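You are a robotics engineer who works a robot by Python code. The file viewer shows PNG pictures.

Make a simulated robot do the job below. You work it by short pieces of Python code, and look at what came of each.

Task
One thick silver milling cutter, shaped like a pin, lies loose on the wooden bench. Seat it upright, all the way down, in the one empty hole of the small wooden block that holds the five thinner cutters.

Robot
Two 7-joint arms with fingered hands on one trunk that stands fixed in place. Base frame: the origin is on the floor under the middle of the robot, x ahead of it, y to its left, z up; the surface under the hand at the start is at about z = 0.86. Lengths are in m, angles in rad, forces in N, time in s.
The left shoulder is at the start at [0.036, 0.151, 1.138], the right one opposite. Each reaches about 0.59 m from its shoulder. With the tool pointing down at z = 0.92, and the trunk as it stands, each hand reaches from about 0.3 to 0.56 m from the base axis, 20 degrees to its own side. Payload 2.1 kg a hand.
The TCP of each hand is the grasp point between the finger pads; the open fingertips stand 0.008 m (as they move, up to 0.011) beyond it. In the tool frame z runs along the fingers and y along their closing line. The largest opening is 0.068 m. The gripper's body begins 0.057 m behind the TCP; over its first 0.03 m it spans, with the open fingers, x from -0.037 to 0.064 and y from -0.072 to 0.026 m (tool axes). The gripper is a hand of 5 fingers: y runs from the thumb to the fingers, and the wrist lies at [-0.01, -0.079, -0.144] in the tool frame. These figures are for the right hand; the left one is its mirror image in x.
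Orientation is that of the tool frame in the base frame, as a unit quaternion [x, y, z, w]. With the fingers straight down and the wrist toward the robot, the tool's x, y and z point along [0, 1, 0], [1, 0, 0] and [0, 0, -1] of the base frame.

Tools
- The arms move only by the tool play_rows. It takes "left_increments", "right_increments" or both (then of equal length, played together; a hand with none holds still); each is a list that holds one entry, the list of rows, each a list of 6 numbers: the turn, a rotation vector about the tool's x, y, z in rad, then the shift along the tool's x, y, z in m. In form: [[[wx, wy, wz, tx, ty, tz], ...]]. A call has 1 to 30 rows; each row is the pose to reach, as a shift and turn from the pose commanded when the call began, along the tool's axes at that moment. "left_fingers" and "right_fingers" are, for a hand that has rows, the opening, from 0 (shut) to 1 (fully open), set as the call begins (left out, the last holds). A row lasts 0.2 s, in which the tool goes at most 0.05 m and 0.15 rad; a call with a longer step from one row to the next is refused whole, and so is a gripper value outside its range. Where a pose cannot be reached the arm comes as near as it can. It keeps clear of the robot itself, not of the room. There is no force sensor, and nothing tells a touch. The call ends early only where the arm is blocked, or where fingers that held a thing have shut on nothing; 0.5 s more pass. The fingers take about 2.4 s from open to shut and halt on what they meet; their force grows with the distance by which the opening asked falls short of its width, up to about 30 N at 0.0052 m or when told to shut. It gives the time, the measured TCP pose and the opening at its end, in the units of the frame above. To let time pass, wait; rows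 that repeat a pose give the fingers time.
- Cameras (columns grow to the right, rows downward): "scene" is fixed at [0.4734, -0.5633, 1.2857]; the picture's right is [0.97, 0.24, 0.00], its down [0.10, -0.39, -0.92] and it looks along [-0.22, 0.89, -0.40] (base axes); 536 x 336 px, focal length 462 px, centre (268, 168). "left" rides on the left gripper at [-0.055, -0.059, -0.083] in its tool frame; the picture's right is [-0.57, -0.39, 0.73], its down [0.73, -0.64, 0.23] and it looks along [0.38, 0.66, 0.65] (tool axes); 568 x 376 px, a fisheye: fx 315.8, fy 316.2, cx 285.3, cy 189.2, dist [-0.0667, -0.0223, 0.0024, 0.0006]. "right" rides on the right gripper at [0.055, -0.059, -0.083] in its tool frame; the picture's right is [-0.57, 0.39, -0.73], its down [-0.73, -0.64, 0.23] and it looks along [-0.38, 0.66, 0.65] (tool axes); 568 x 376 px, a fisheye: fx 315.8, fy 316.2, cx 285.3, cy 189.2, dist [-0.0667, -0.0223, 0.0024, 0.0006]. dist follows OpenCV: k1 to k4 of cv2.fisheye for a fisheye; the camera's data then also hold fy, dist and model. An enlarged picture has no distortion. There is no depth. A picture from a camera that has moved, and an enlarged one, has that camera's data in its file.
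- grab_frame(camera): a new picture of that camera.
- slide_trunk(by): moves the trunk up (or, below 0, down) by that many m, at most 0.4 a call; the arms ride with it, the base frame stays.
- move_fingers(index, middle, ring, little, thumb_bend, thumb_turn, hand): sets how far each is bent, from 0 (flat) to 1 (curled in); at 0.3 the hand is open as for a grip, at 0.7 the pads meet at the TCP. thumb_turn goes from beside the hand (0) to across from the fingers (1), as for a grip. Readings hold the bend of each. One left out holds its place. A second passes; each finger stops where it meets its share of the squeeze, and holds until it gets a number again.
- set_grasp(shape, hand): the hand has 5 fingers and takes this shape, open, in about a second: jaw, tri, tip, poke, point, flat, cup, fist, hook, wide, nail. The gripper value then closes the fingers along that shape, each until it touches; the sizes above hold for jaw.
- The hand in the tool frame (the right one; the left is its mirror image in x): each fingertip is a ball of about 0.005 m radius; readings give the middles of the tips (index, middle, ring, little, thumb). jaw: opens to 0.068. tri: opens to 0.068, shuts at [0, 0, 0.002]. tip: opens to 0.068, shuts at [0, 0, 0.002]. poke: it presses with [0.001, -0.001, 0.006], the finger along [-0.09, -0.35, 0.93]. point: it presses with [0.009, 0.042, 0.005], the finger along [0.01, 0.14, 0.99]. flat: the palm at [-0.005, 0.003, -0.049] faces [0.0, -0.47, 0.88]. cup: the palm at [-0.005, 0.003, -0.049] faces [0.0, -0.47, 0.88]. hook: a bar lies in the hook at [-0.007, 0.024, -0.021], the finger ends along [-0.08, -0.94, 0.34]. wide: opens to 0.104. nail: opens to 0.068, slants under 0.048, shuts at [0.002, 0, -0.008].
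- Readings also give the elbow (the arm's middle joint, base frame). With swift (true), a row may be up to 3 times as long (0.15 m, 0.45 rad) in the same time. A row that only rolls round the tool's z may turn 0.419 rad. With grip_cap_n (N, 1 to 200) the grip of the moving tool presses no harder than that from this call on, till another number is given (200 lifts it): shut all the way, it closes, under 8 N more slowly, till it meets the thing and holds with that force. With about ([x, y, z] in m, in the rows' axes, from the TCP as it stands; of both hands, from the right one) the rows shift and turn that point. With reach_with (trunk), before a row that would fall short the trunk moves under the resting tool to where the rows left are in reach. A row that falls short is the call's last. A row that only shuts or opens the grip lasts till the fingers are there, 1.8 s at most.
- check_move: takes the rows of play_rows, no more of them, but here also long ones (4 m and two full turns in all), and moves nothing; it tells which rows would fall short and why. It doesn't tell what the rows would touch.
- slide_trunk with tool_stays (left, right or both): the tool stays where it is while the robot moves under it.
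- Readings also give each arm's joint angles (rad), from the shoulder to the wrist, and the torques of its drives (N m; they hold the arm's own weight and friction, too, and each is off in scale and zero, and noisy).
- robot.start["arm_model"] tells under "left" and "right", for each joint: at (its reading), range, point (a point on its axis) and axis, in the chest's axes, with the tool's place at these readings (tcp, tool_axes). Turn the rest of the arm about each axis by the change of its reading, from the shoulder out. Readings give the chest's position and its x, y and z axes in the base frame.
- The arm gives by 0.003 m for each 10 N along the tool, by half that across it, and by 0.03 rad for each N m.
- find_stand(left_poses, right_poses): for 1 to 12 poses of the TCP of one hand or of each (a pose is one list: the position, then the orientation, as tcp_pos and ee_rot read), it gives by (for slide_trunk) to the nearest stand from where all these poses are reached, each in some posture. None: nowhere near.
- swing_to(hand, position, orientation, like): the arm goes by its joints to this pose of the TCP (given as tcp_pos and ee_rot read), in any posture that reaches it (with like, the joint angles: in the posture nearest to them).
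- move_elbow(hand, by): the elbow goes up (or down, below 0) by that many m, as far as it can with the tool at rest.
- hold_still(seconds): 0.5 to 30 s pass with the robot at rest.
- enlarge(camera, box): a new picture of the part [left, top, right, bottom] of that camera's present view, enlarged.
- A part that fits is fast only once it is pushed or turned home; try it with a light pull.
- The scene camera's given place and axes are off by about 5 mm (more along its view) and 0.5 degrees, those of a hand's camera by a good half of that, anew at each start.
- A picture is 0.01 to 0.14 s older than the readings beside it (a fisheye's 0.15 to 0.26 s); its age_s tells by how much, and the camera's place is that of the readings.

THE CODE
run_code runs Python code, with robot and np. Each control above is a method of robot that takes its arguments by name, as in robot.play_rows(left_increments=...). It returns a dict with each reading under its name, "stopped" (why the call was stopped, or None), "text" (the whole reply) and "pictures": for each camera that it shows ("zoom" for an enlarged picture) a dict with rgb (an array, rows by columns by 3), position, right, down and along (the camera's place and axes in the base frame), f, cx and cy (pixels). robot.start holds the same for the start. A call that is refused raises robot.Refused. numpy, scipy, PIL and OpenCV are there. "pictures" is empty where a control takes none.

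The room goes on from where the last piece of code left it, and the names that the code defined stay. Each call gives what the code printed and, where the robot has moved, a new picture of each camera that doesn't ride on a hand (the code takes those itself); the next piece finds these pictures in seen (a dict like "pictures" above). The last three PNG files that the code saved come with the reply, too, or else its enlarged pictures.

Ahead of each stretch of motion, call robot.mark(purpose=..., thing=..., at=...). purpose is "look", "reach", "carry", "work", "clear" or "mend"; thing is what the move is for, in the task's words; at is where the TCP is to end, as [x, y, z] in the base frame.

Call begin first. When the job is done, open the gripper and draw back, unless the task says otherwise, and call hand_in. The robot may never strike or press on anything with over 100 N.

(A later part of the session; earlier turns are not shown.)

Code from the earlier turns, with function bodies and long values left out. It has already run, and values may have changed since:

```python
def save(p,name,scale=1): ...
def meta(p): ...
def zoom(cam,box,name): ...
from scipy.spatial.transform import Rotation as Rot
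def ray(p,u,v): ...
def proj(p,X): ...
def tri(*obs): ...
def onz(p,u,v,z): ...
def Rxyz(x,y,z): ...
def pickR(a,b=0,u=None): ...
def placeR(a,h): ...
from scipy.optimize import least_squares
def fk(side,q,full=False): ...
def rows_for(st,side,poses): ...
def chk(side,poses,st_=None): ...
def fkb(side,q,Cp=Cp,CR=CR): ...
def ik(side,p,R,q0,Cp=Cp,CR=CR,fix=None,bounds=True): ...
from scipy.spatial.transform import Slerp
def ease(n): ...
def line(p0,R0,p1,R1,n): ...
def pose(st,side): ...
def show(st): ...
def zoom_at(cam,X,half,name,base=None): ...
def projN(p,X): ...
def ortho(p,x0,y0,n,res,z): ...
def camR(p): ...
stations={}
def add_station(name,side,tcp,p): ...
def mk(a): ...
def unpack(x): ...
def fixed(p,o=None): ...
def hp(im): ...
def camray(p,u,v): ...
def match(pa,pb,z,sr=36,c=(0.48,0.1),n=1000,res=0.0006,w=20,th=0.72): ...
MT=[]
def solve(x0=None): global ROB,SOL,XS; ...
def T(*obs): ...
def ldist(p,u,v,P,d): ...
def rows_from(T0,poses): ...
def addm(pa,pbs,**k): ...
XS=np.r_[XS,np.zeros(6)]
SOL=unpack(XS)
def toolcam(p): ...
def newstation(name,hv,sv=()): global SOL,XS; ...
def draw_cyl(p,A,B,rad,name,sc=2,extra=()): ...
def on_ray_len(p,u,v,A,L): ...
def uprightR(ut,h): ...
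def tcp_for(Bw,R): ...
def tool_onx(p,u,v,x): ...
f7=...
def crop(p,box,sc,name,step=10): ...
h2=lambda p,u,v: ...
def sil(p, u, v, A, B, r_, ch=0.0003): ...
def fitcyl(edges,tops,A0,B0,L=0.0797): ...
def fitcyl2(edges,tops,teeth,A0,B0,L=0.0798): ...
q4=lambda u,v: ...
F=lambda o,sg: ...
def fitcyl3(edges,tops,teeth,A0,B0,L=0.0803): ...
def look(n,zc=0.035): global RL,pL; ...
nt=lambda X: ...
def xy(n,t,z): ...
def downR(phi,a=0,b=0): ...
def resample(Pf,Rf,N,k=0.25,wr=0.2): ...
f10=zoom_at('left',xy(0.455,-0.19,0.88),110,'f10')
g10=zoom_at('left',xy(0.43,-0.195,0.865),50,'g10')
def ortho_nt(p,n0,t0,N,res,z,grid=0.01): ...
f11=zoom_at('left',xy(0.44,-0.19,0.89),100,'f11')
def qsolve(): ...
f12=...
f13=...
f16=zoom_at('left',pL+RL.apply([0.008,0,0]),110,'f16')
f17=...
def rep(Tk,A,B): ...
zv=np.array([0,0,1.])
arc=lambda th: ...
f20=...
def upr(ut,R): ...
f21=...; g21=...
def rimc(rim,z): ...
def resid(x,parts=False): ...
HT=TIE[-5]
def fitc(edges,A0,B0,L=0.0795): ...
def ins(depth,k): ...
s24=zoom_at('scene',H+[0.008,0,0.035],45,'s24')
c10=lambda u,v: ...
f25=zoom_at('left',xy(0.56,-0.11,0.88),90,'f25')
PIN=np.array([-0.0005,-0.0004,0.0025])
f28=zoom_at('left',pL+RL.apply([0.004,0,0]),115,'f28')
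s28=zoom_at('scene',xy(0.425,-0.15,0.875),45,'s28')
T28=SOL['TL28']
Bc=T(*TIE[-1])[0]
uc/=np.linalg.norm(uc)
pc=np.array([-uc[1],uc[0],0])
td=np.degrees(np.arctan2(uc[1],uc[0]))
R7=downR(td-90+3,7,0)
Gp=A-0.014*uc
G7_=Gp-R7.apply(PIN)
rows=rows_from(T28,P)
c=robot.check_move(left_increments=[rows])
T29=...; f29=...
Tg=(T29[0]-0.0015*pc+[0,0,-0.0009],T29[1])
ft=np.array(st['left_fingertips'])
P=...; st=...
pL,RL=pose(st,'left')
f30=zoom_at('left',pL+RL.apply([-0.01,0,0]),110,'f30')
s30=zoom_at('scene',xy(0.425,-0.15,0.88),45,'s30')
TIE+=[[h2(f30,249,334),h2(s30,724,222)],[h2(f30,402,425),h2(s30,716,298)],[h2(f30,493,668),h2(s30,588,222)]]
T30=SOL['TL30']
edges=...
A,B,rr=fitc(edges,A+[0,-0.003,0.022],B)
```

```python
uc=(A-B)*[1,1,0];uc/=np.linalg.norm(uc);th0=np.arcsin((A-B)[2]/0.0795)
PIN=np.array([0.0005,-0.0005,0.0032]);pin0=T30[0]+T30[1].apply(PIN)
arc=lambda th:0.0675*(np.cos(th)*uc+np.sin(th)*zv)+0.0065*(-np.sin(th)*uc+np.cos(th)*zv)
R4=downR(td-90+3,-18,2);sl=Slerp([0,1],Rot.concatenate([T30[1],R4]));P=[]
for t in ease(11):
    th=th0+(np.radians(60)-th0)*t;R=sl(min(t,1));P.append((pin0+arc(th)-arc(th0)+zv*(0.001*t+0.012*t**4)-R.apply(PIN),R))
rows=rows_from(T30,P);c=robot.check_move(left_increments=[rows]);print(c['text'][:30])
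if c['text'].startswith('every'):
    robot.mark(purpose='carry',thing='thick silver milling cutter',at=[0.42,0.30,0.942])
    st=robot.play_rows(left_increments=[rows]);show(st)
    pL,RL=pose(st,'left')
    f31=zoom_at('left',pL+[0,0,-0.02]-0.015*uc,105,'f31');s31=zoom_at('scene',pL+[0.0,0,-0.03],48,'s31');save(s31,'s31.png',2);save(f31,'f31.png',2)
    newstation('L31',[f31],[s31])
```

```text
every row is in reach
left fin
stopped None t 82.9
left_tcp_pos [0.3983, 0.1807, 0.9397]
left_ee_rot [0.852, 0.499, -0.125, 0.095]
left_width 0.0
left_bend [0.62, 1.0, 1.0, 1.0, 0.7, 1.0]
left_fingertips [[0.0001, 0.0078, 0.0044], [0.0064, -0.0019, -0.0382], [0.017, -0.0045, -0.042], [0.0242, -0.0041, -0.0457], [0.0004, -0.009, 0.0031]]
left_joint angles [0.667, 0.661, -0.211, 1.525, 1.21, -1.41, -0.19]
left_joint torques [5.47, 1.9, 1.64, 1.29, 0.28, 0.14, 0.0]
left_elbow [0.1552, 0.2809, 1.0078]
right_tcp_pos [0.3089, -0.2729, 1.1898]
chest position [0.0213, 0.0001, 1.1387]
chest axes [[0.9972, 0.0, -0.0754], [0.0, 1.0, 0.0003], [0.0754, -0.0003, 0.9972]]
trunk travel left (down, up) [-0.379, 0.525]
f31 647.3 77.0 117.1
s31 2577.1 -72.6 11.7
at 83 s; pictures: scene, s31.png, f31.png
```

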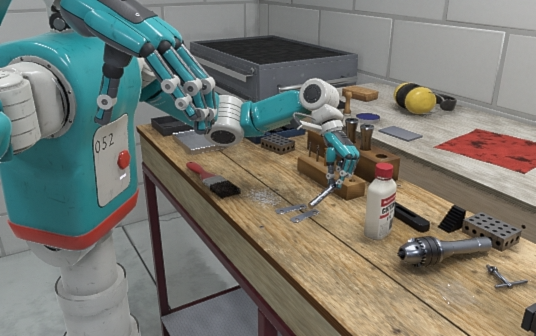

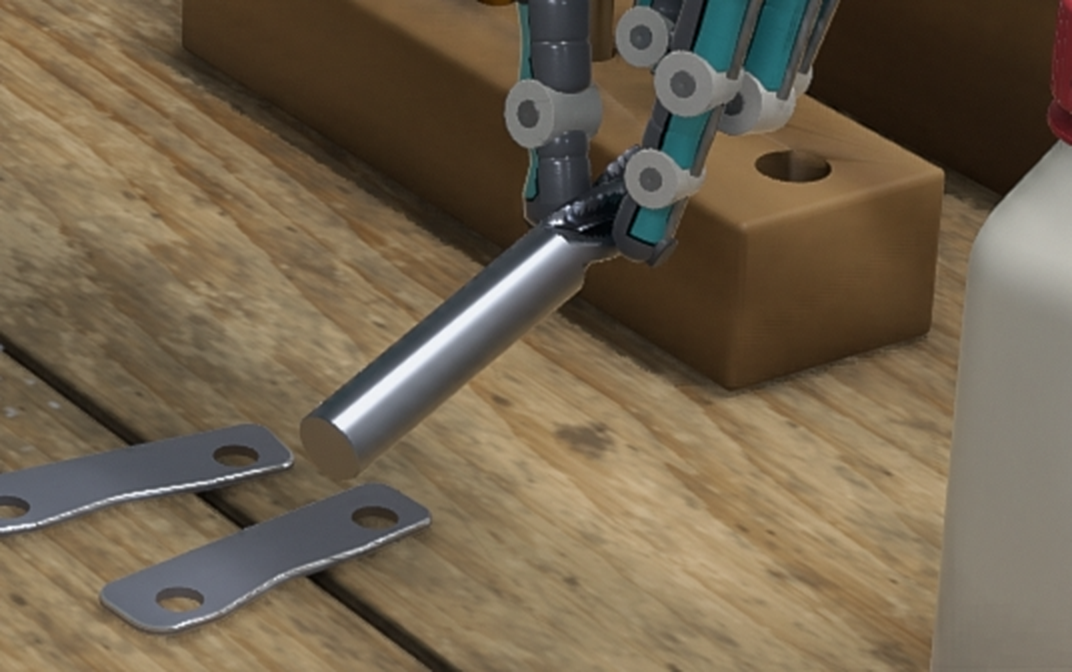

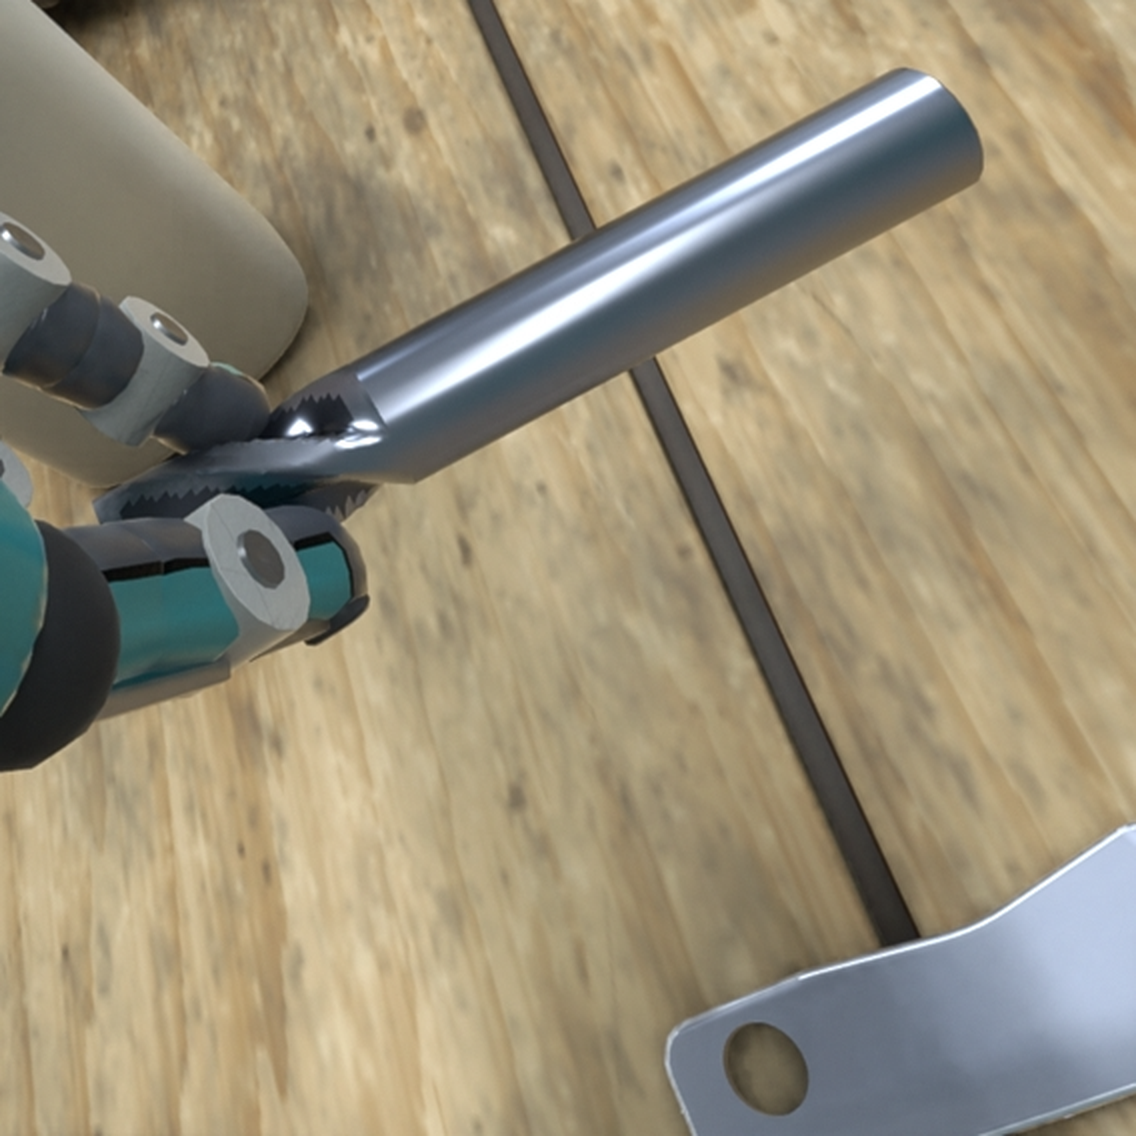

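```python
addm(f31,[f11,f12,f16,f17,f29,f28,f20],sr=20,c=(0.41,0.17),n=700,res=0.0003,w=24)
TIE+=[[h2(f31,169,329),h2(s31,650,179)],[h2(f31,261,559),h2(s31,528,114)]]
qsolve();T31=SOL['TL31']
edges=[F(h2(s31,u,v),0.0002) for u,v in [(308,415),(540,222),(358,472),(582,287),(300,435),(325,473)]]+[F(h2(f31,u,v),0.00015) for u,v in [(893,70),(340,368),(975,183),(417,482),(940,82),(980,135)]]
pin=T31[0]+T31[1].apply(PIN);dd=np.cos(0.25)*uc+np.sin(0.25)*zv
A,B,rr=fitc(edges,pin+0.012*dd,pin-0.0675*dd)
At,Bt,ut=rep(T31,A,B);ih=np.degrees(np.arctan2(-ut[2],ut[0]));print('elev',np.degrees(np.arcsin((A-B)[2]/0.0795)),'in hand',ih)
H=T(*HT)[0];H=onz(*h2(fixed(s24),537,551),H[2]);print(H,onz(*h2(fixed(s31),793,166),H[2]))
ia=np.radians(ih-12);ue=np.array([np.cos(ia),0.07,-np.sin(ia)]);ue/=np.linalg.norm(ue);Be=PIN+[-0.002,0,0]-0.068*ue
UR=upr(ue,SOL['TL24'][1]);p1=H+[0,0,0.02]-UR.apply(Be)
c0=T31[0];c1=np.array([0.395,0.2,0.99]);c2=np.array([0.415,0.28,1.005]);c3=p1
sl=Slerp([0,1],Rot.concatenate([T31[1],UR]));P=[]
for t in ease(18):
    P.append(((1-t)**3*c0+3*t*(1-t)**2*c1+3*t*t*(1-t)*c2+t**3*c3,sl(min(1,t/0.8))))
print(max((P[i][1].inv()*P[i+1][1]).magnitude() for i in range(len(P)-1)))
pe=p1-[0,0,0.05]
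print([nt(pe+UR.apply(v)) for v in ([0,0,0],[-0.055,-0.059,-0.083],[0.01,-0.079,-0.144],[0,-0.017,-0.01],[0,-0.034,-0.05])])
c=robot.check_move(left_increments=[rows_from(T31,P+[(pe,UR)])]);print(c['text'][:200])
```

```text
33 29 14 10 7 1 72 z 0.8606528541598929 last [ 0.0017  0.0028 -0.0014  0.014  -0.0052 -0.0007]
[ 0.8  1.  -2.1  0.5  3.4  3.6  1.4  0.  -1.7 -0.4 -2.2 -2.7  0.   0. ]
A [0.4047 0.1938 0.9386] B [0.3646 0.1282 0.9184] tool [ 0.0108 -0.0009 -0.0037] [-0.0568 -0.0048  0.0381] [ 0.8494  0.0493 -0.5254]
 from tip 0.0129 [0.0003 0.0093 0.0013] 0.0094
 from tip 0.0127 [ 0.0005 -0.0075  0.0001] 0.0075
elev 14.708266915507194 in hand 31.736644716028458
[0.4201 0.2995 0.8945] [0.42   0.2993 0.8945]
0.13193289396360158
[array([ 0.5065, -0.0862,  0.935 ]), array([ 0.3989, -0.054 ,  0.9072]), array([ 0.3582, -0.0377,  0.9874]), array([ 0.4932, -0.0718,  0.9372]), array([ 0.4524, -0.0635,  0.9495])]
every row is in reach
left fingertips at the last pose, as now bent (base frame): [[0.425, 0.295, 0.933], [0.397, 0.268, 0.953], [0.395, 0.27, 0.964], [0.394, 0.27, 0.972], [0.411, 0.302, 0.932]]
at 83 s; pictures: scene
```

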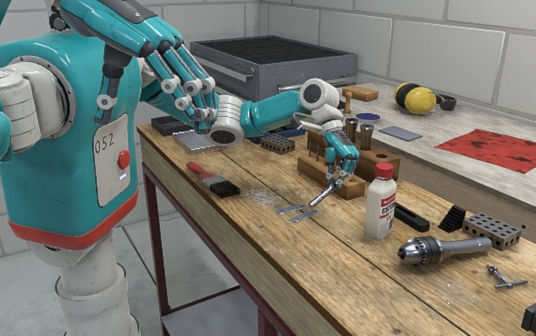

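```python
TIE=TIE[:-2];MT=[m for m in MT if 'L31' not in m[:2]]
st=robot.play_rows(left_increments=[rows_from(T31,P+[P[-1]]*2)]);show(st)
def look3(n,zg,zs=0.035):
    global pL,RL
    pL,RL=pose(st,'left')
    f=zoom_at('left',H+[0,0,zs+0.005],125,'f%d'%n);g=zoom_at('left',H+[0,0,zg],50,'g%d'%n);s_=zoom_at('scene',H+[0.008,0,zs],45,'s%d'%n)
    for p,k in ((s_,'s'),(f,'f'),(g,'g')): save(p,'%s%d.png'%(k,n),2)
    newstation('L%d'%n,[f,g],[s_]);return f,g,s_
f32,g32,s32=look3(32,0.012,0.045)
```

```text
stopped None t 87.0
left_tcp_pos [0.4163, 0.2952, 0.9841]
left_ee_rot [0.703, 0.425, 0.51, -0.255]
left_width 0.0
left_bend [0.62, 1.0, 1.0, 1.0, 0.7, 1.0]
left_fingertips [[-0.0009, 0.0076, 0.0034], [0.0064, -0.0019, -0.0382], [0.017, -0.0045, -0.042], [0.0242, -0.0041, -0.0457], [0.0004, -0.009, 0.0031]]
left_joint angles [0.386, 0.974, -0.457, 2.014, -0.166, -1.042, -0.059]
left_joint torques [3.86, 3.15, 2.23, 1.2, -0.3, 0.09, -0.08]
left_elbow [0.0989, 0.3269, 1.0237]
right_tcp_pos [0.3099, -0.2732, 1.1907]
chest position [0.0209, 0.0003, 1.1387]
chest axes [[0.9972, 0.0, -0.075], [0.0, 1.0, 0.0002], [0.075, -0.0002, 0.9972]]
trunk travel left (down, up) [-0.379, 0.525]
f32 471.2 22.1 278.5
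g32 938.3 -429.5 505.1
s32 2748.9 -232.3 227.6
at 87 s; pictures: scene, s32.png, f32.png, g32.png
```

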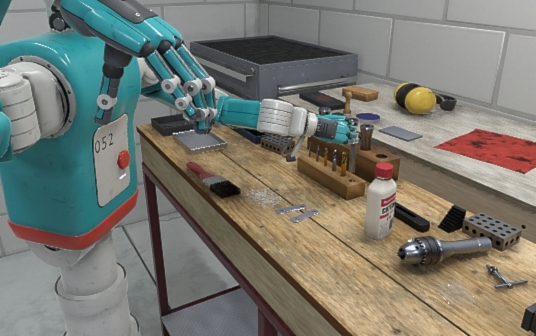

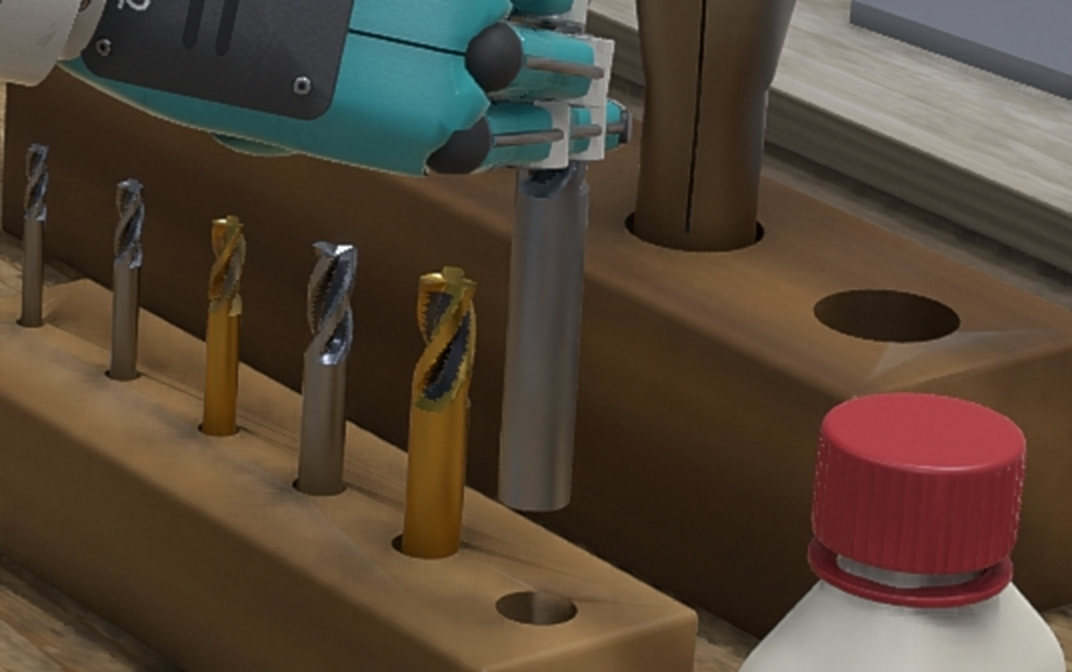

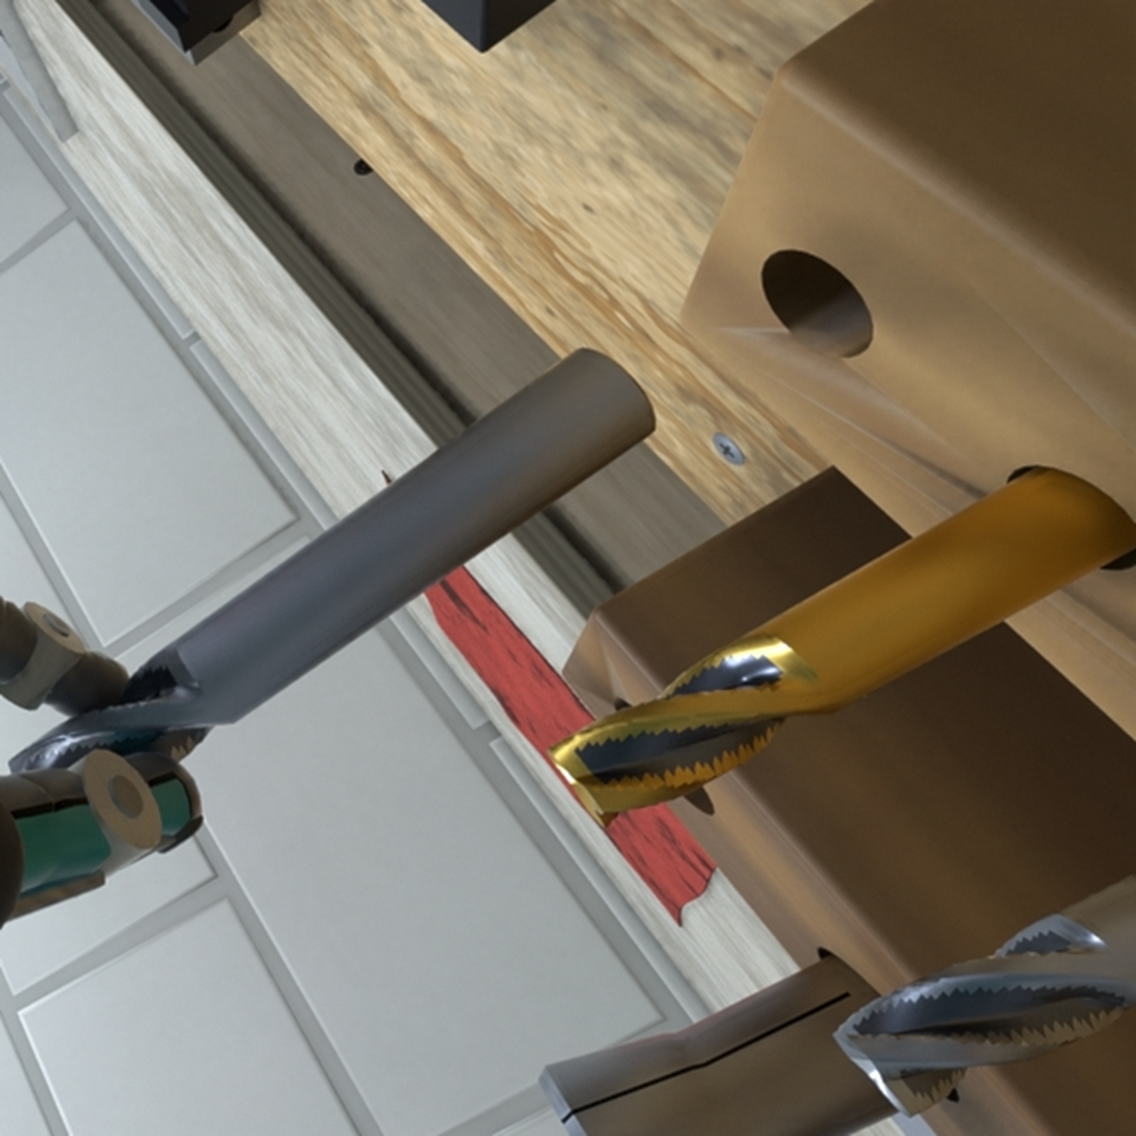

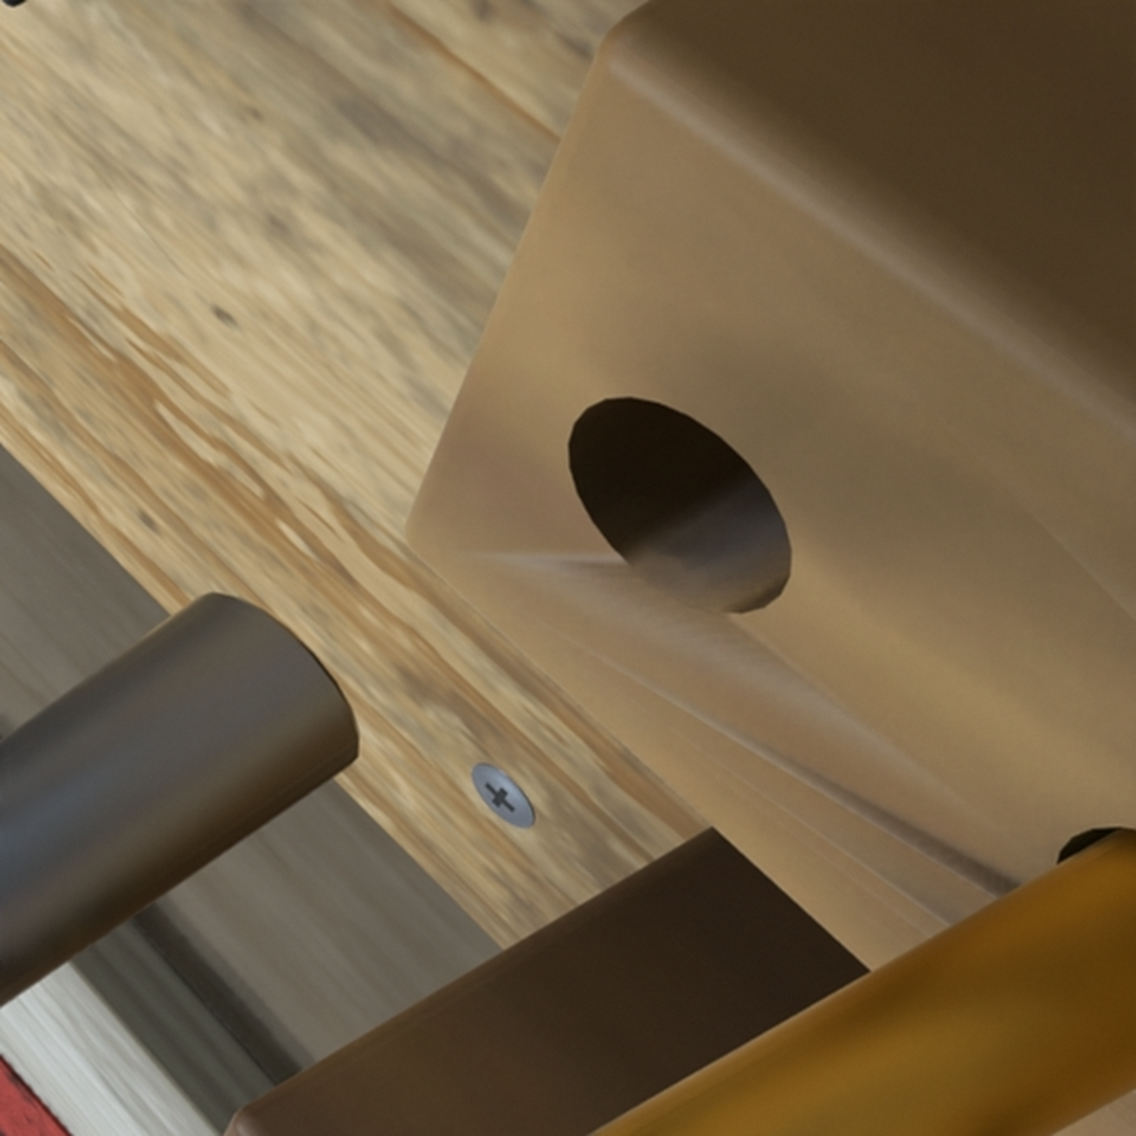

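```python
from scipy.ndimage import map_coordinates,gaussian_filter
def snap(p,uv,nrm,w=3.0,thr=2.0):
    im=gaussian_filter(np.asarray(p['rgb']).astype(float),(0.6,0.6,0));s_=np.arange(-w,w+1e-9,0.1);out=[]
    for q,n in zip(uv,nrm):
        if not(5<q[0]<im.shape[1]-6 and 5<q[1]<im.shape[0]-6): continue
        tg=np.array([-n[1],n[0]]);pr=0
        for k in (-1,0,1):
            X=q+s_[:,None]*n+k*tg;pr=pr+np.stack([map_coordinates(im[...,c],[X[:,1],X[:,0]],order=3,prefilter=False) for c in range(3)],1)/3
        g=np.linalg.norm(np.gradient(pr,0.1,axis=0),axis=1);i=g.argmax()
        if 2<i<len(s_)-3 and g[i]>thr: out.append(q+s_[i]*n)
    return out
def curve_pts(p,X):
    uv=projN(p,X);t=np.gradient(uv,axis=0);t/=np.linalg.norm(t,axis=1,keepdims=True);return uv,np.c_[-t[:,1],t[:,0]]
def rim_snap(p,Hc,a0,a1,n=30,w=3.0):
    P_=fixed(p);d=(P_['position']-Hc)[:2];b=np.arctan2(d[1],d[0]);t=b+np.radians(np.linspace(a0,a1,n))
    return [(p,*q) for q in snap(p,*curve_pts(P_,Hc+HR*np.c_[np.cos(t),np.sin(t),0*t]),w)]
def cyl_snap(p,A,B,r_,sg,w=2.5,s0=0.002,end=True):
    P_=fixed(p);ax=(A-B)/np.linalg.norm(A-B);v=B-P_['position'];vp=v-ax*(v@ax);D=np.linalg.norm(vp);e2=-vp/D;e1=np.cross(ax,e2);k=r_/D;out=[]
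    for sgn in (1,-1):
        X=B+np.linspace(s0,0.05,16)[:,None]*ax+r_*(sgn*np.sqrt(1-k*k)*e1+k*e2);out+=snap(p,*curve_pts(P_,X),w)
    if end:
        t=np.radians(np.linspace(-55,55,9))[:,None];out+=snap(p,*curve_pts(P_,B+r_*(np.cos(t)*e2+np.sin(t)*e1)),min(w,2))
    return [(P_,*q,sg) for q in out]
def fitr(edges,A0,B0,L=0.0795):
    x0=np.r_[A0,B0,0.00587]
    def f(y):
        x=x0+(y-10)*1e-3;A,B,r_=x[:3],x[3:6],x[6]
        return np.r_[[sil(p,u,v,A,B,r_)/sg for p,u,v,sg in edges],(np.linalg.norm(A-B)-L)/0.0002,(r_-0.00587)/0.0001]
    o=least_squares(f,np.full(7,10.),diff_step=1e-3,loss='soft_l1');x=x0+(o.x-10)*1e-3;print('n',len(edges),'med',np.median(abs(o.fun)).round(2),'big',(abs(o.fun)>2).sum())
    return x[:3],x[3:6],x[6]
def solve_last(rimpts,Hc,pts=()):
    global XS,SOL
    name=list(stations)[-1];v=stations[name];ms=[m for m in MT if m[0]==name]
    tg=[]
    for a,b,m in ms:
        P_,R_=SOL[b];D=R_.apply(m[:,3:]);tg.append((m[:,:3],P_+D*((SOL['z']-P_[2])/D[:,2])[:,None]))
    def f(d):
        x=XS.copy();x[-6:]=d;o=unpack(x);P_,R_=o[name];E=[d[:3]/0.0012,d[3:]/0.004]
        for r_,X in tg: E.append((np.cross(R_.apply(r_),X-P_)/0.0004).ravel())
        for p,u,v_ in rimpts:
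            c_,dd=ray(fixed(p,o),u,v_);X=c_+dd*(Hc[2]-c_[2])/dd[2];n=(X-Hc)/np.linalg.norm(X-Hc);m=np.cross(np.cross(zv,n),dd);m/=np.linalg.norm(m)
            E.append([(np.linalg.norm(X-Hc)-HR)*abs(m@n)/0.00005])
        for p,u,v_,X in pts: E.append((proj(fixed(p,o),X)-[u,v_])/0.7)
        return np.concatenate(E)
    o=least_squares(f,XS[-6:],x_scale=1e-3,loss='soft_l1');XS[-6:]=o.x;SOL=unpack(XS);print(name,o.x,'med',np.median(abs(o.fun)).round(2));return SOL['T'+name]
HR=0.00692;H=onz(*h2(fixed(s32),537,608),0.8944)
rs=rim_snap(s32,H,-180,168,30,2.0);H,r_s=rimc(rs,0.8944);print(H,r_s,len(rs))
for pa in (f32,g32): addm(pa,[f21,g21,f10,g10,f25],sr=24,c=(0.51,0.28),n=700,res=0.0003,w=24)
SCR=T(h2(g21,316,826),h2(f7,829,807),h2(g10,30,30),h2(f25,205,251))[0]
rim0=[h2(g32,u,v) for u,v in [(568,455),(585,410),(630,397),(690,416),(750,466),(790,545),(782,592),(742,614),(630,565),(588,515)]]
T32=solve_last(rim0,H,[(*h2(g32,503,796),SCR)]);T32=solve_last(rim_snap(g32,H,-150,150),H,[(*h2(g32,503,796),SCR)])
edges=[F(h2(s32,u,v),0.0002) for u,v in [(499,496),(515,190),(570,500),(587,200),(535,511)]]+[F(h2(g32,u,v),0.00012) for u,v in [(0,741),(203,596),(0,1006),(355,760),(270,615),(340,690)]]+[F(h2(f32,u,v),0.0002) for u,v in [(170,645),(237,721)]]
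A,B,rr=fitc(edges,H+[0,0,0.1],H+[0,0,0.02])
def refine(f,g,s_,A,B,rr,**k):
    for i in range(2): A,B,rr=fitr(cyl_snap(f,A,B,rr,0.00015,**k)+cyl_snap(g,A,B,rr,0.0001,**k)+cyl_snap(s_,A,B,rr,0.00015,**k),A,B)
    print('off',(B-H)*1e3,'tilt',np.degrees((A-B)/0.0795)[:2],rr);return A,B,rr
A,B,rr=refine(f32,g32,s32,A,B,rr);At,Bt,ut=rep(T32,A,B)
hx=[(H,H-[0,0,0.0001],HR,(0,255,0))]
draw_cyl(fixed(g32),A,B,rr,'d1.png',1,hx);draw_cyl(fixed(s32),A,B,rr,'d2.png',2,hx)
```

```text
[0.4201 0.2995 0.8944] 0.0069057617916105235 29
99 26 112 97 16 47 26 60 51 16 L32 [-0.0003 -0.0012  0.0009 -0.001   0.0008 -0.0005] med 0.1
L32 [-0.0003 -0.0012  0.0009 -0.0012  0.0006 -0.0006] med 0.11
[-0.3 -0.3 -0.1 -0.3 -0.2  0.7  0.1 -0.   0.7  0.1 -0.1 -0.3 -0.1  0.   0.4]
n 101 med 0.34 big 3
n 100 med 0.31 big 2
off [-1.643  -5.1315 22.0852] tilt [-0.8825  2.7189] 0.00594335363212645
A [0.4172 0.2981 0.9959] B [0.4184 0.2944 0.9165] tool [ 0.0117 -0.0003  0.    ] [-0.0635 -0.0032  0.0255] [ 0.9464  0.0376 -0.3207]
 from tip 0.0127 [-0.0006  0.0083 -0.0007] 0.0084
 from tip 0.012 [ 0.0001 -0.0083 -0.0008] 0.0083
at 87 s; pictures: d1.png, d2.png
```

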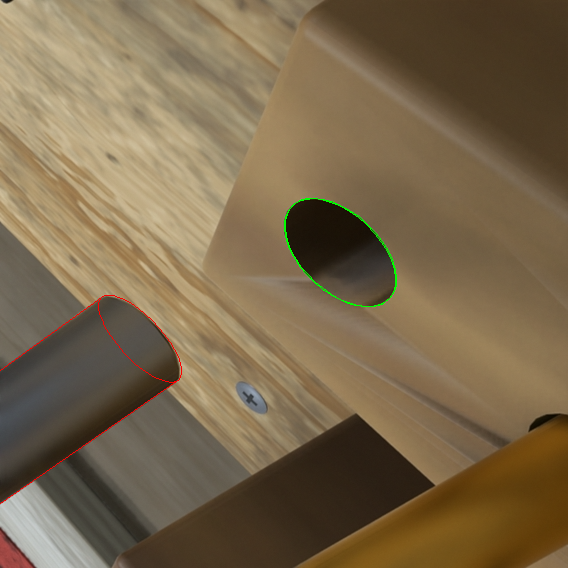

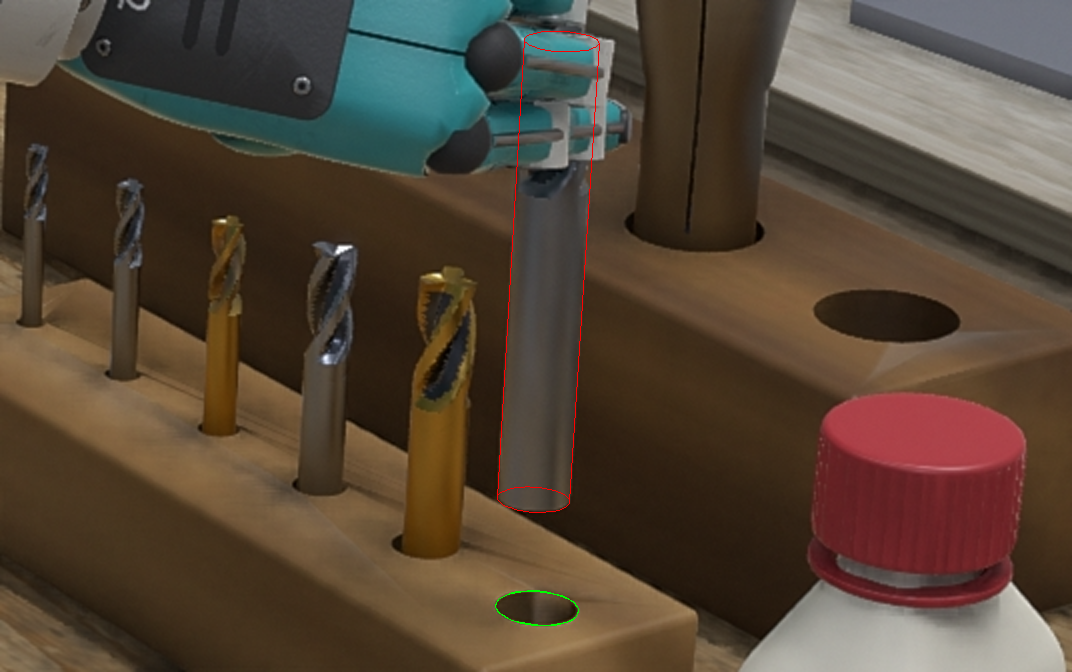

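```python
UR=upr(ut,T32[1]);Rn=Slerp([0,1],Rot.concatenate([T32[1],UR]))(0.5);pn=H+[0,0,0.0025]-Rn.apply(Bt)
P=line(*T32,pn,Rn,4);P+=[P[-1]]*3
st=robot.play_rows(left_increments=[rows_from(T32,P)]);print(st['stopped'],st['clock'],st['left_fingertips'])
f33,g33,s33=look3(33,0.004)
def station_auto(f,g,s_,a0=-75,a1=75):
    for pa in (f,g): addm(pa,[f21,g21,f32,g32,g10],sr=24,c=(0.51,0.28),n=700,res=0.0003,w=24)
    solve_last([],H)
    for w in (6,2.5): rs=rim_snap(g,H,a0,a1,24,w);Tk=solve_last(rs,H)
    print('rim pts',len(rs),np.round([1e3*(np.linalg.norm(onz(fixed(p),u,v,H[2])-H)-HR) for p,u,v in rs],1));return Tk
T33=station_auto(f33,g33,s33);print('tcp err',T33[0]-pn,(T33[1]*Rn.inv()).as_rotvec())
A,B=T33[0]+T33[1].apply(At),T33[0]+T33[1].apply(Bt);print('pred',(B-H)*1e3)
A,B,rr=refine(f33,g33,s33,A,B,rr,w=5);A,B,rr=refine(f33,g33,s33,A,B,rr);rep(T33,A,B)
draw_cyl(fixed(g33),A,B,rr,'d1.png',2,hx);draw_cyl(fixed(s33),A,B,rr,'d2.png',2,hx);crop(s33,(228,245,308,295),10,'d3.png')
```

```text
None 88.5 [[-0.0009, 0.0076, 0.0034], [0.0064, -0.0019, -0.0382], [0.017, -0.0045, -0.042], [0.0242, -0.0041, -0.0457], [0.0011, -0.009, 0.0025]]
f33 518.9 75.6 259.2
g33 1114.2 -407.4 503.3
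s33 2720.9 -227.2 200.4
75 16 76 42 67 37 13 39 37 31 L33 [-0.0008 -0.0001 -0.0007  0.0016 -0.0011  0.0003] med 0.09
L33 [-0.001  -0.0001 -0.0006  0.0012 -0.0008 -0.0003] med 0.1
L33 [-0.001  -0.0001 -0.0006  0.0011 -0.0009 -0.0003] med 0.1
rim pts 24 [-0.1 -0.  -0.  -0.   0.   0.1  0.   0.1  0.   0.   0.  -0.   0.  -0.   0.  -0.   0.  -0.  -0.   0.  -0.   0.  -0.   0. ]
tcp err [-0.0001  0.0008 -0.0008] [ 0.0045  0.0009 -0.0083]
pred [-0.1234  1.0912  1.7541]
n 53 med 1.29 big 22
n 61 med 0.82 big 12
off [-2.4419 -0.0357  2.4587] tilt [1.5377 1.9776] 0.005886406165915275
n 57 med 0.53 big 3
n 63 med 0.59 big 8
off [-2.5286 -0.0128  2.1884] tilt [1.6817 1.4865] 0.00594827402723626
A [0.4199 0.3015 0.976 ] B [0.4175 0.2995 0.8966] tool [ 0.012   0.0005 -0.0003] [-0.0638 -0.0047  0.0233] [ 0.9526  0.0648 -0.2971]
 from tip 0.0129 [-0.0006  0.008  -0.0001] 0.008
 from tip 0.0118 [ 0.0004 -0.0087 -0.0007] 0.0087
at 89 s; pictures: scene, d1.png, d2.png, d3.png
```

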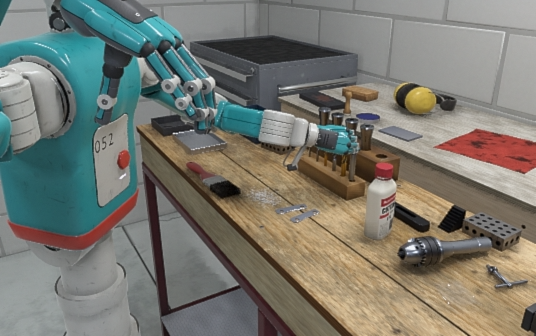

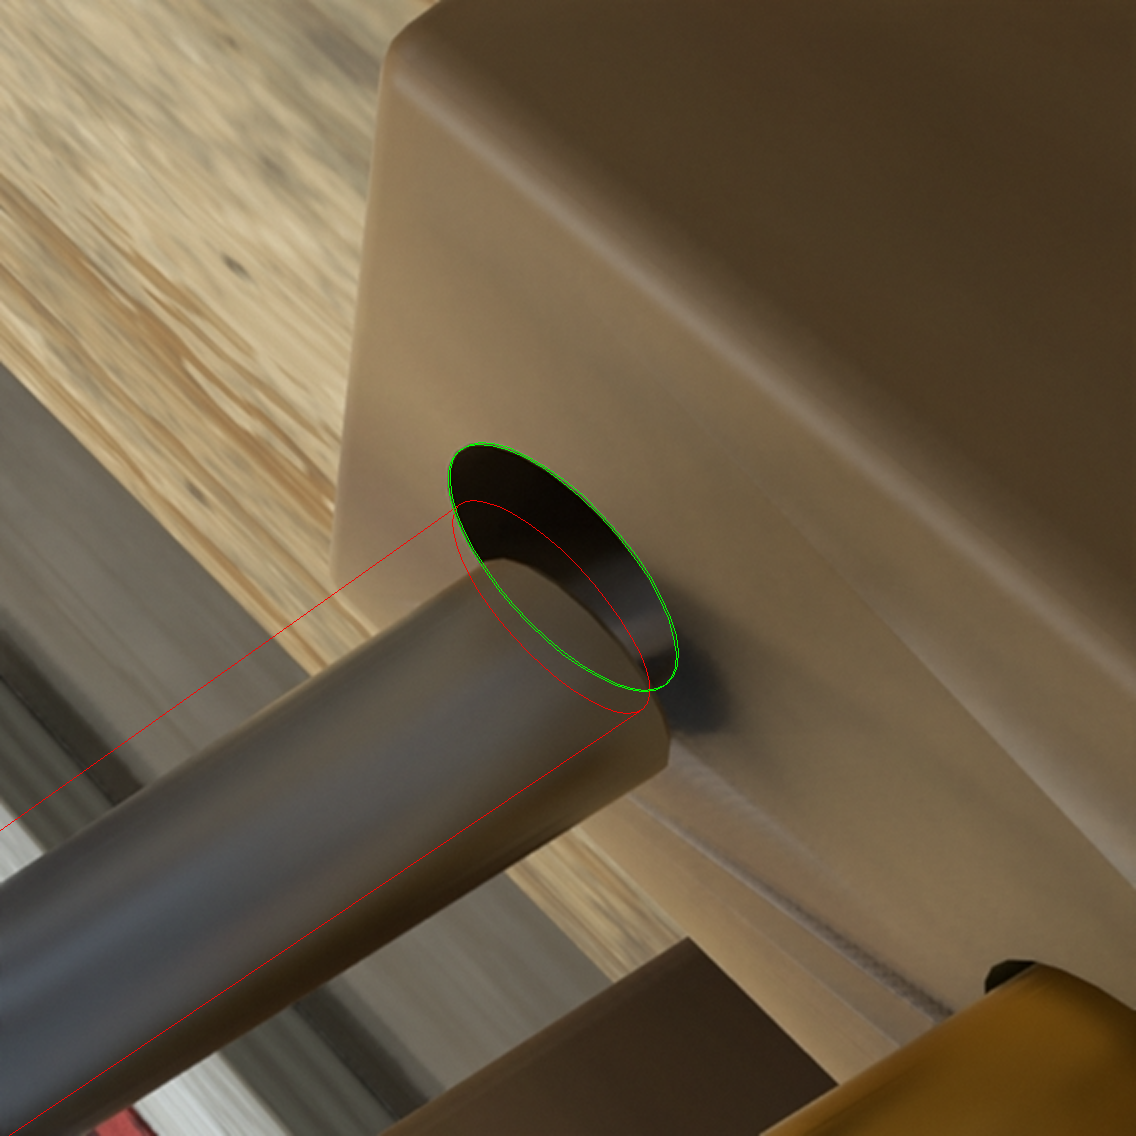

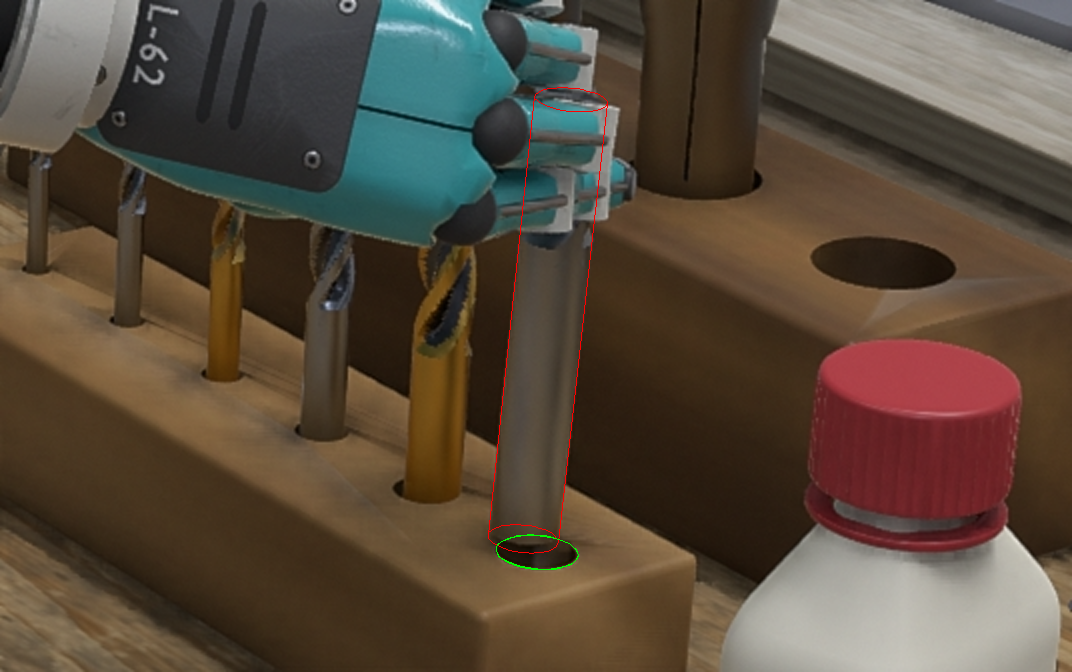

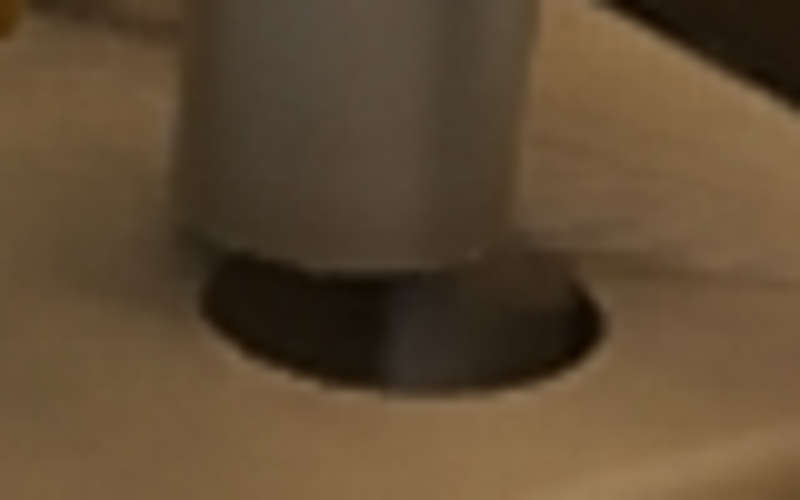

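```python
edges=[F(h2(s33,u,v),0.0002) for u,v in [(490,532),(519,260),(559,538),(589,260),(525,545)]]+[F(h2(g33,u,v),0.00012) for u,v in [(0,883),(480,563),(205,1060),(665,765),(540,570),(610,630),(665,720)]]
A,B,rr=fitc(edges,A,B);A,B,rr=refine(f33,g33,s33,A,B,rr);rep(T33,A,B)
draw_cyl(fixed(g33),A,B,rr,'d1.png',1,hx);draw_cyl(fixed(f33),A,B,rr,'d2.png',2,hx+[(T33[0]+T33[1].apply(At),T33[0]+T33[1].apply(Bt),rr,(0,0,255))])
for p,uvs in ((f32,[(57,625),(124,796)]),): print([tool_onx(*h2(p,*q),-0.006) for q in uvs])
```

```text
[ 1.3 -1.   1.1 -1.   0.2  0.5  0.   0.6  0.4 -0.3 -0.3 -0.5  0.   1. ]
n 101 med 0.36 big 0
n 101 med 0.35 big 1
off [-2.6372  3.0695  2.3783] tilt [ 1.7141 -0.3515] 0.0059265340944685265
A [0.4198 0.3021 0.9762] B [0.4174 0.3026 0.8968] tool [ 0.0123  0.0001 -0.    ] [-0.0626 -0.0064  0.0256] [ 0.943   0.0819 -0.3225]
 from tip 0.013 [-0.001   0.0085 -0.0008] 0.0086
 from tip 0.0121 [ 0.0002 -0.0081 -0.0014] 0.0083
[array([-0.006 ,  0.0108, -0.0052]), array([-0.006 , -0.015 , -0.0102])]
at 89 s; pictures: d1.png, d2.png
```

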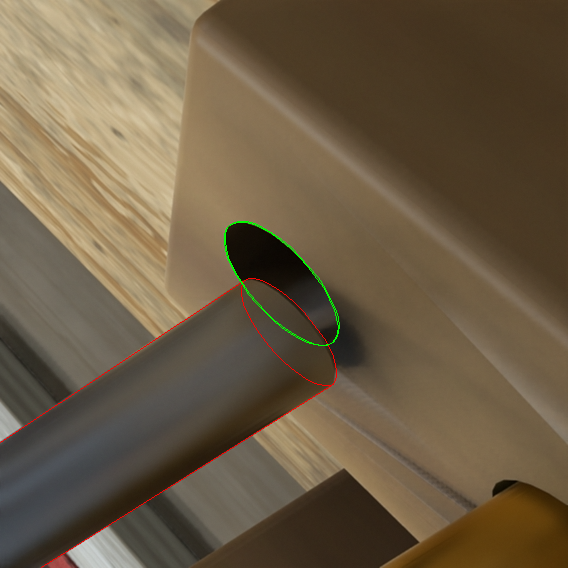

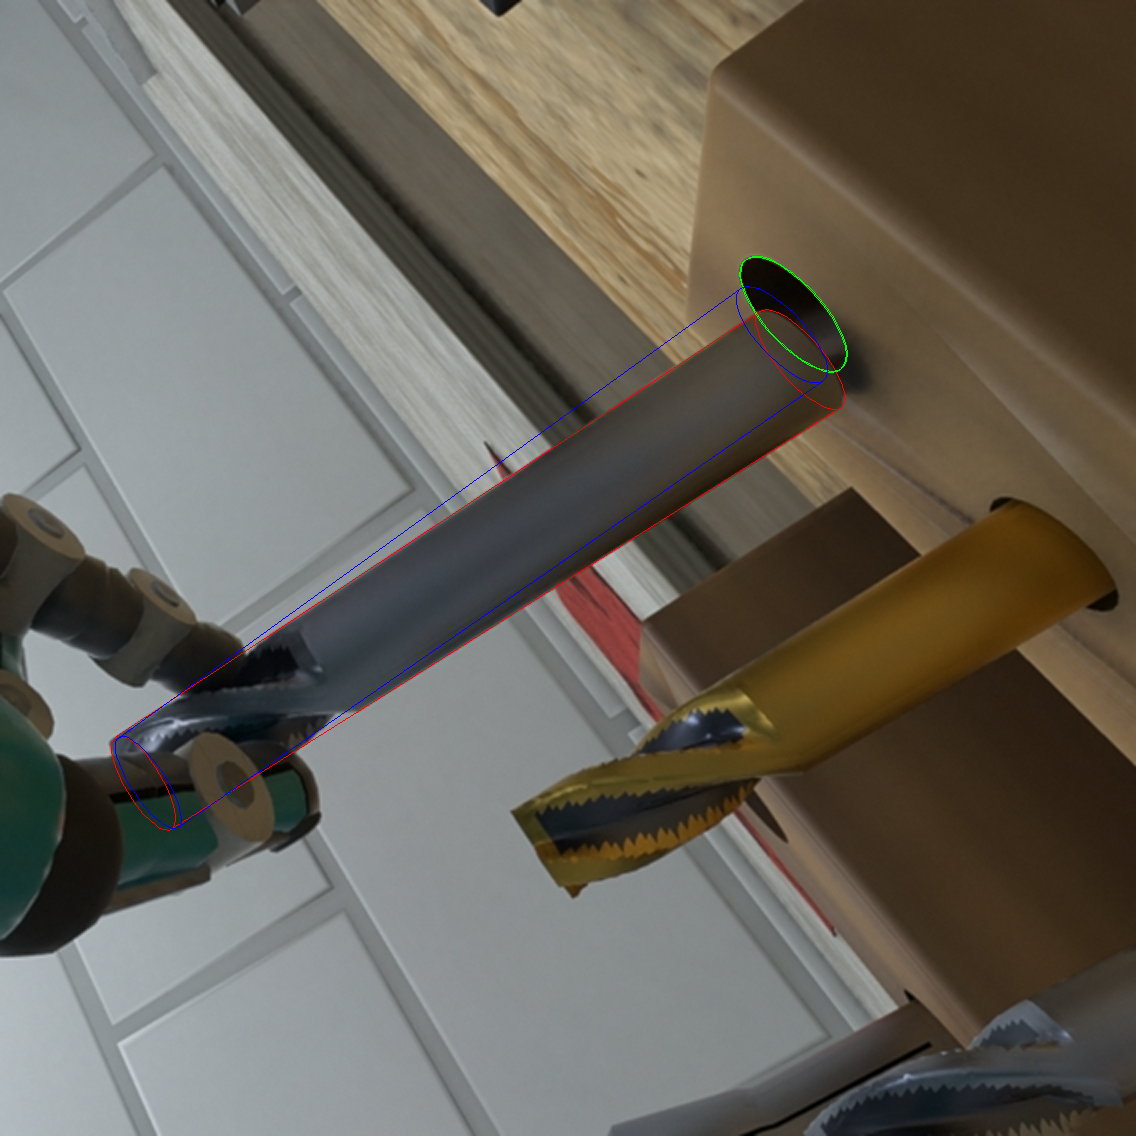

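```python
At,Bt,ut=rep(T33,A,B)
def nudge(Tk,d,n=2,hold=3):
    global st
    P=line(*Tk,Tk[0]+np.array(d),Tk[1],n);P+=[P[-1]]*hold
    st=robot.play_rows(left_increments=[rows_from(Tk,P)]);print(st['stopped'],st['clock'],np.array(st['left_fingertips'])[[0,4]].tolist());return Tk[0]+np.array(d)
def measure(n,pn,**k):
    global A,B,rr,At,Bt,ut,fk_,gk_,sk_
    fk_,gk_,sk_=f,g,s_=look3(n,0.004)
    Tk=station_auto(f,g,s_);print('tcp err',Tk[0]-pn)
    A,B=Tk[0]+Tk[1].apply(At),Tk[0]+Tk[1].apply(Bt);print('pred',(B-H)*1e3)
    A,B,rr=refine(f,g,s_,A,B,rr,w=8,**k);A,B,rr=refine(f,g,s_,A,B,rr,**k);At,Bt,ut=rep(Tk,A,B)
    draw_cyl(fixed(g),A,B,rr,'d1.png',1,hx);crop(g,(184,184,384,384),5,'d2.png');crop(s_,(228,245,308,295),10,'d3.png');return Tk
pn=nudge(T33,H+[0,0,0.0015]-B);T34=measure(34,pn)
```

```text
A [0.4198 0.3021 0.9762] B [0.4174 0.3026 0.8968] tool [ 0.0123  0.0001 -0.    ] [-0.0626 -0.0064  0.0256] [ 0.943   0.0819 -0.3225]
 from tip 0.013 [-0.001   0.0085 -0.0008] 0.0086
 from tip 0.0121 [ 0.0002 -0.0081 -0.0014] 0.0083
None 89.6 [[-0.0009, 0.0076, 0.0034], [0.0007, -0.0101, 0.0027]]
f34 486.7 46.4 217.2
g34 1068.4 -439.3 436.0
s34 2720.9 -227.2 200.4
74 20 73 49 57 30 15 30 30 20 L34 [ 0.0032  0.0008 -0.003   0.0063 -0.0064 -0.0093] med 0.32
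L34 [ 0.0027  0.001  -0.0026  0.0045 -0.0048 -0.0106] med 0.29
L34 [ 0.0028  0.001  -0.0026  0.0042 -0.0047 -0.0109] med 0.3
rim pts 4 [-0.1  0.1  0.2  0. ]
tcp err [ 0.0043  0.0015 -0.0018]
pred [ 4.6723  1.7555 -0.306 ]
n 66 med 0.32 big 12
n 98 med 0.76 big 19
off [ 1.8548 -0.8335  1.1068] tilt [ 0.3811 -0.3304] 0.005741065516041597
n 97 med 0.67 big 11
n 97 med 0.69 big 13
off [ 1.7064 -0.9161  1.1514] tilt [ 0.5927 -0.2077] 0.005737178198555463
A [0.4226 0.2983 0.975 ] B [0.4218 0.2986 0.8956] tool [ 0.0125 -0.0022 -0.0043] [-0.0625 -0.0074  0.0215] [ 0.9435  0.0658 -0.3249]
 from tip 0.0145 [0.0003 0.0107 0.003 ] 0.0112
 from tip 0.014 [ 0.0013 -0.007   0.0025] 0.0075
at 90 s; pictures: scene, d1.png, d2.png, d3.png
```

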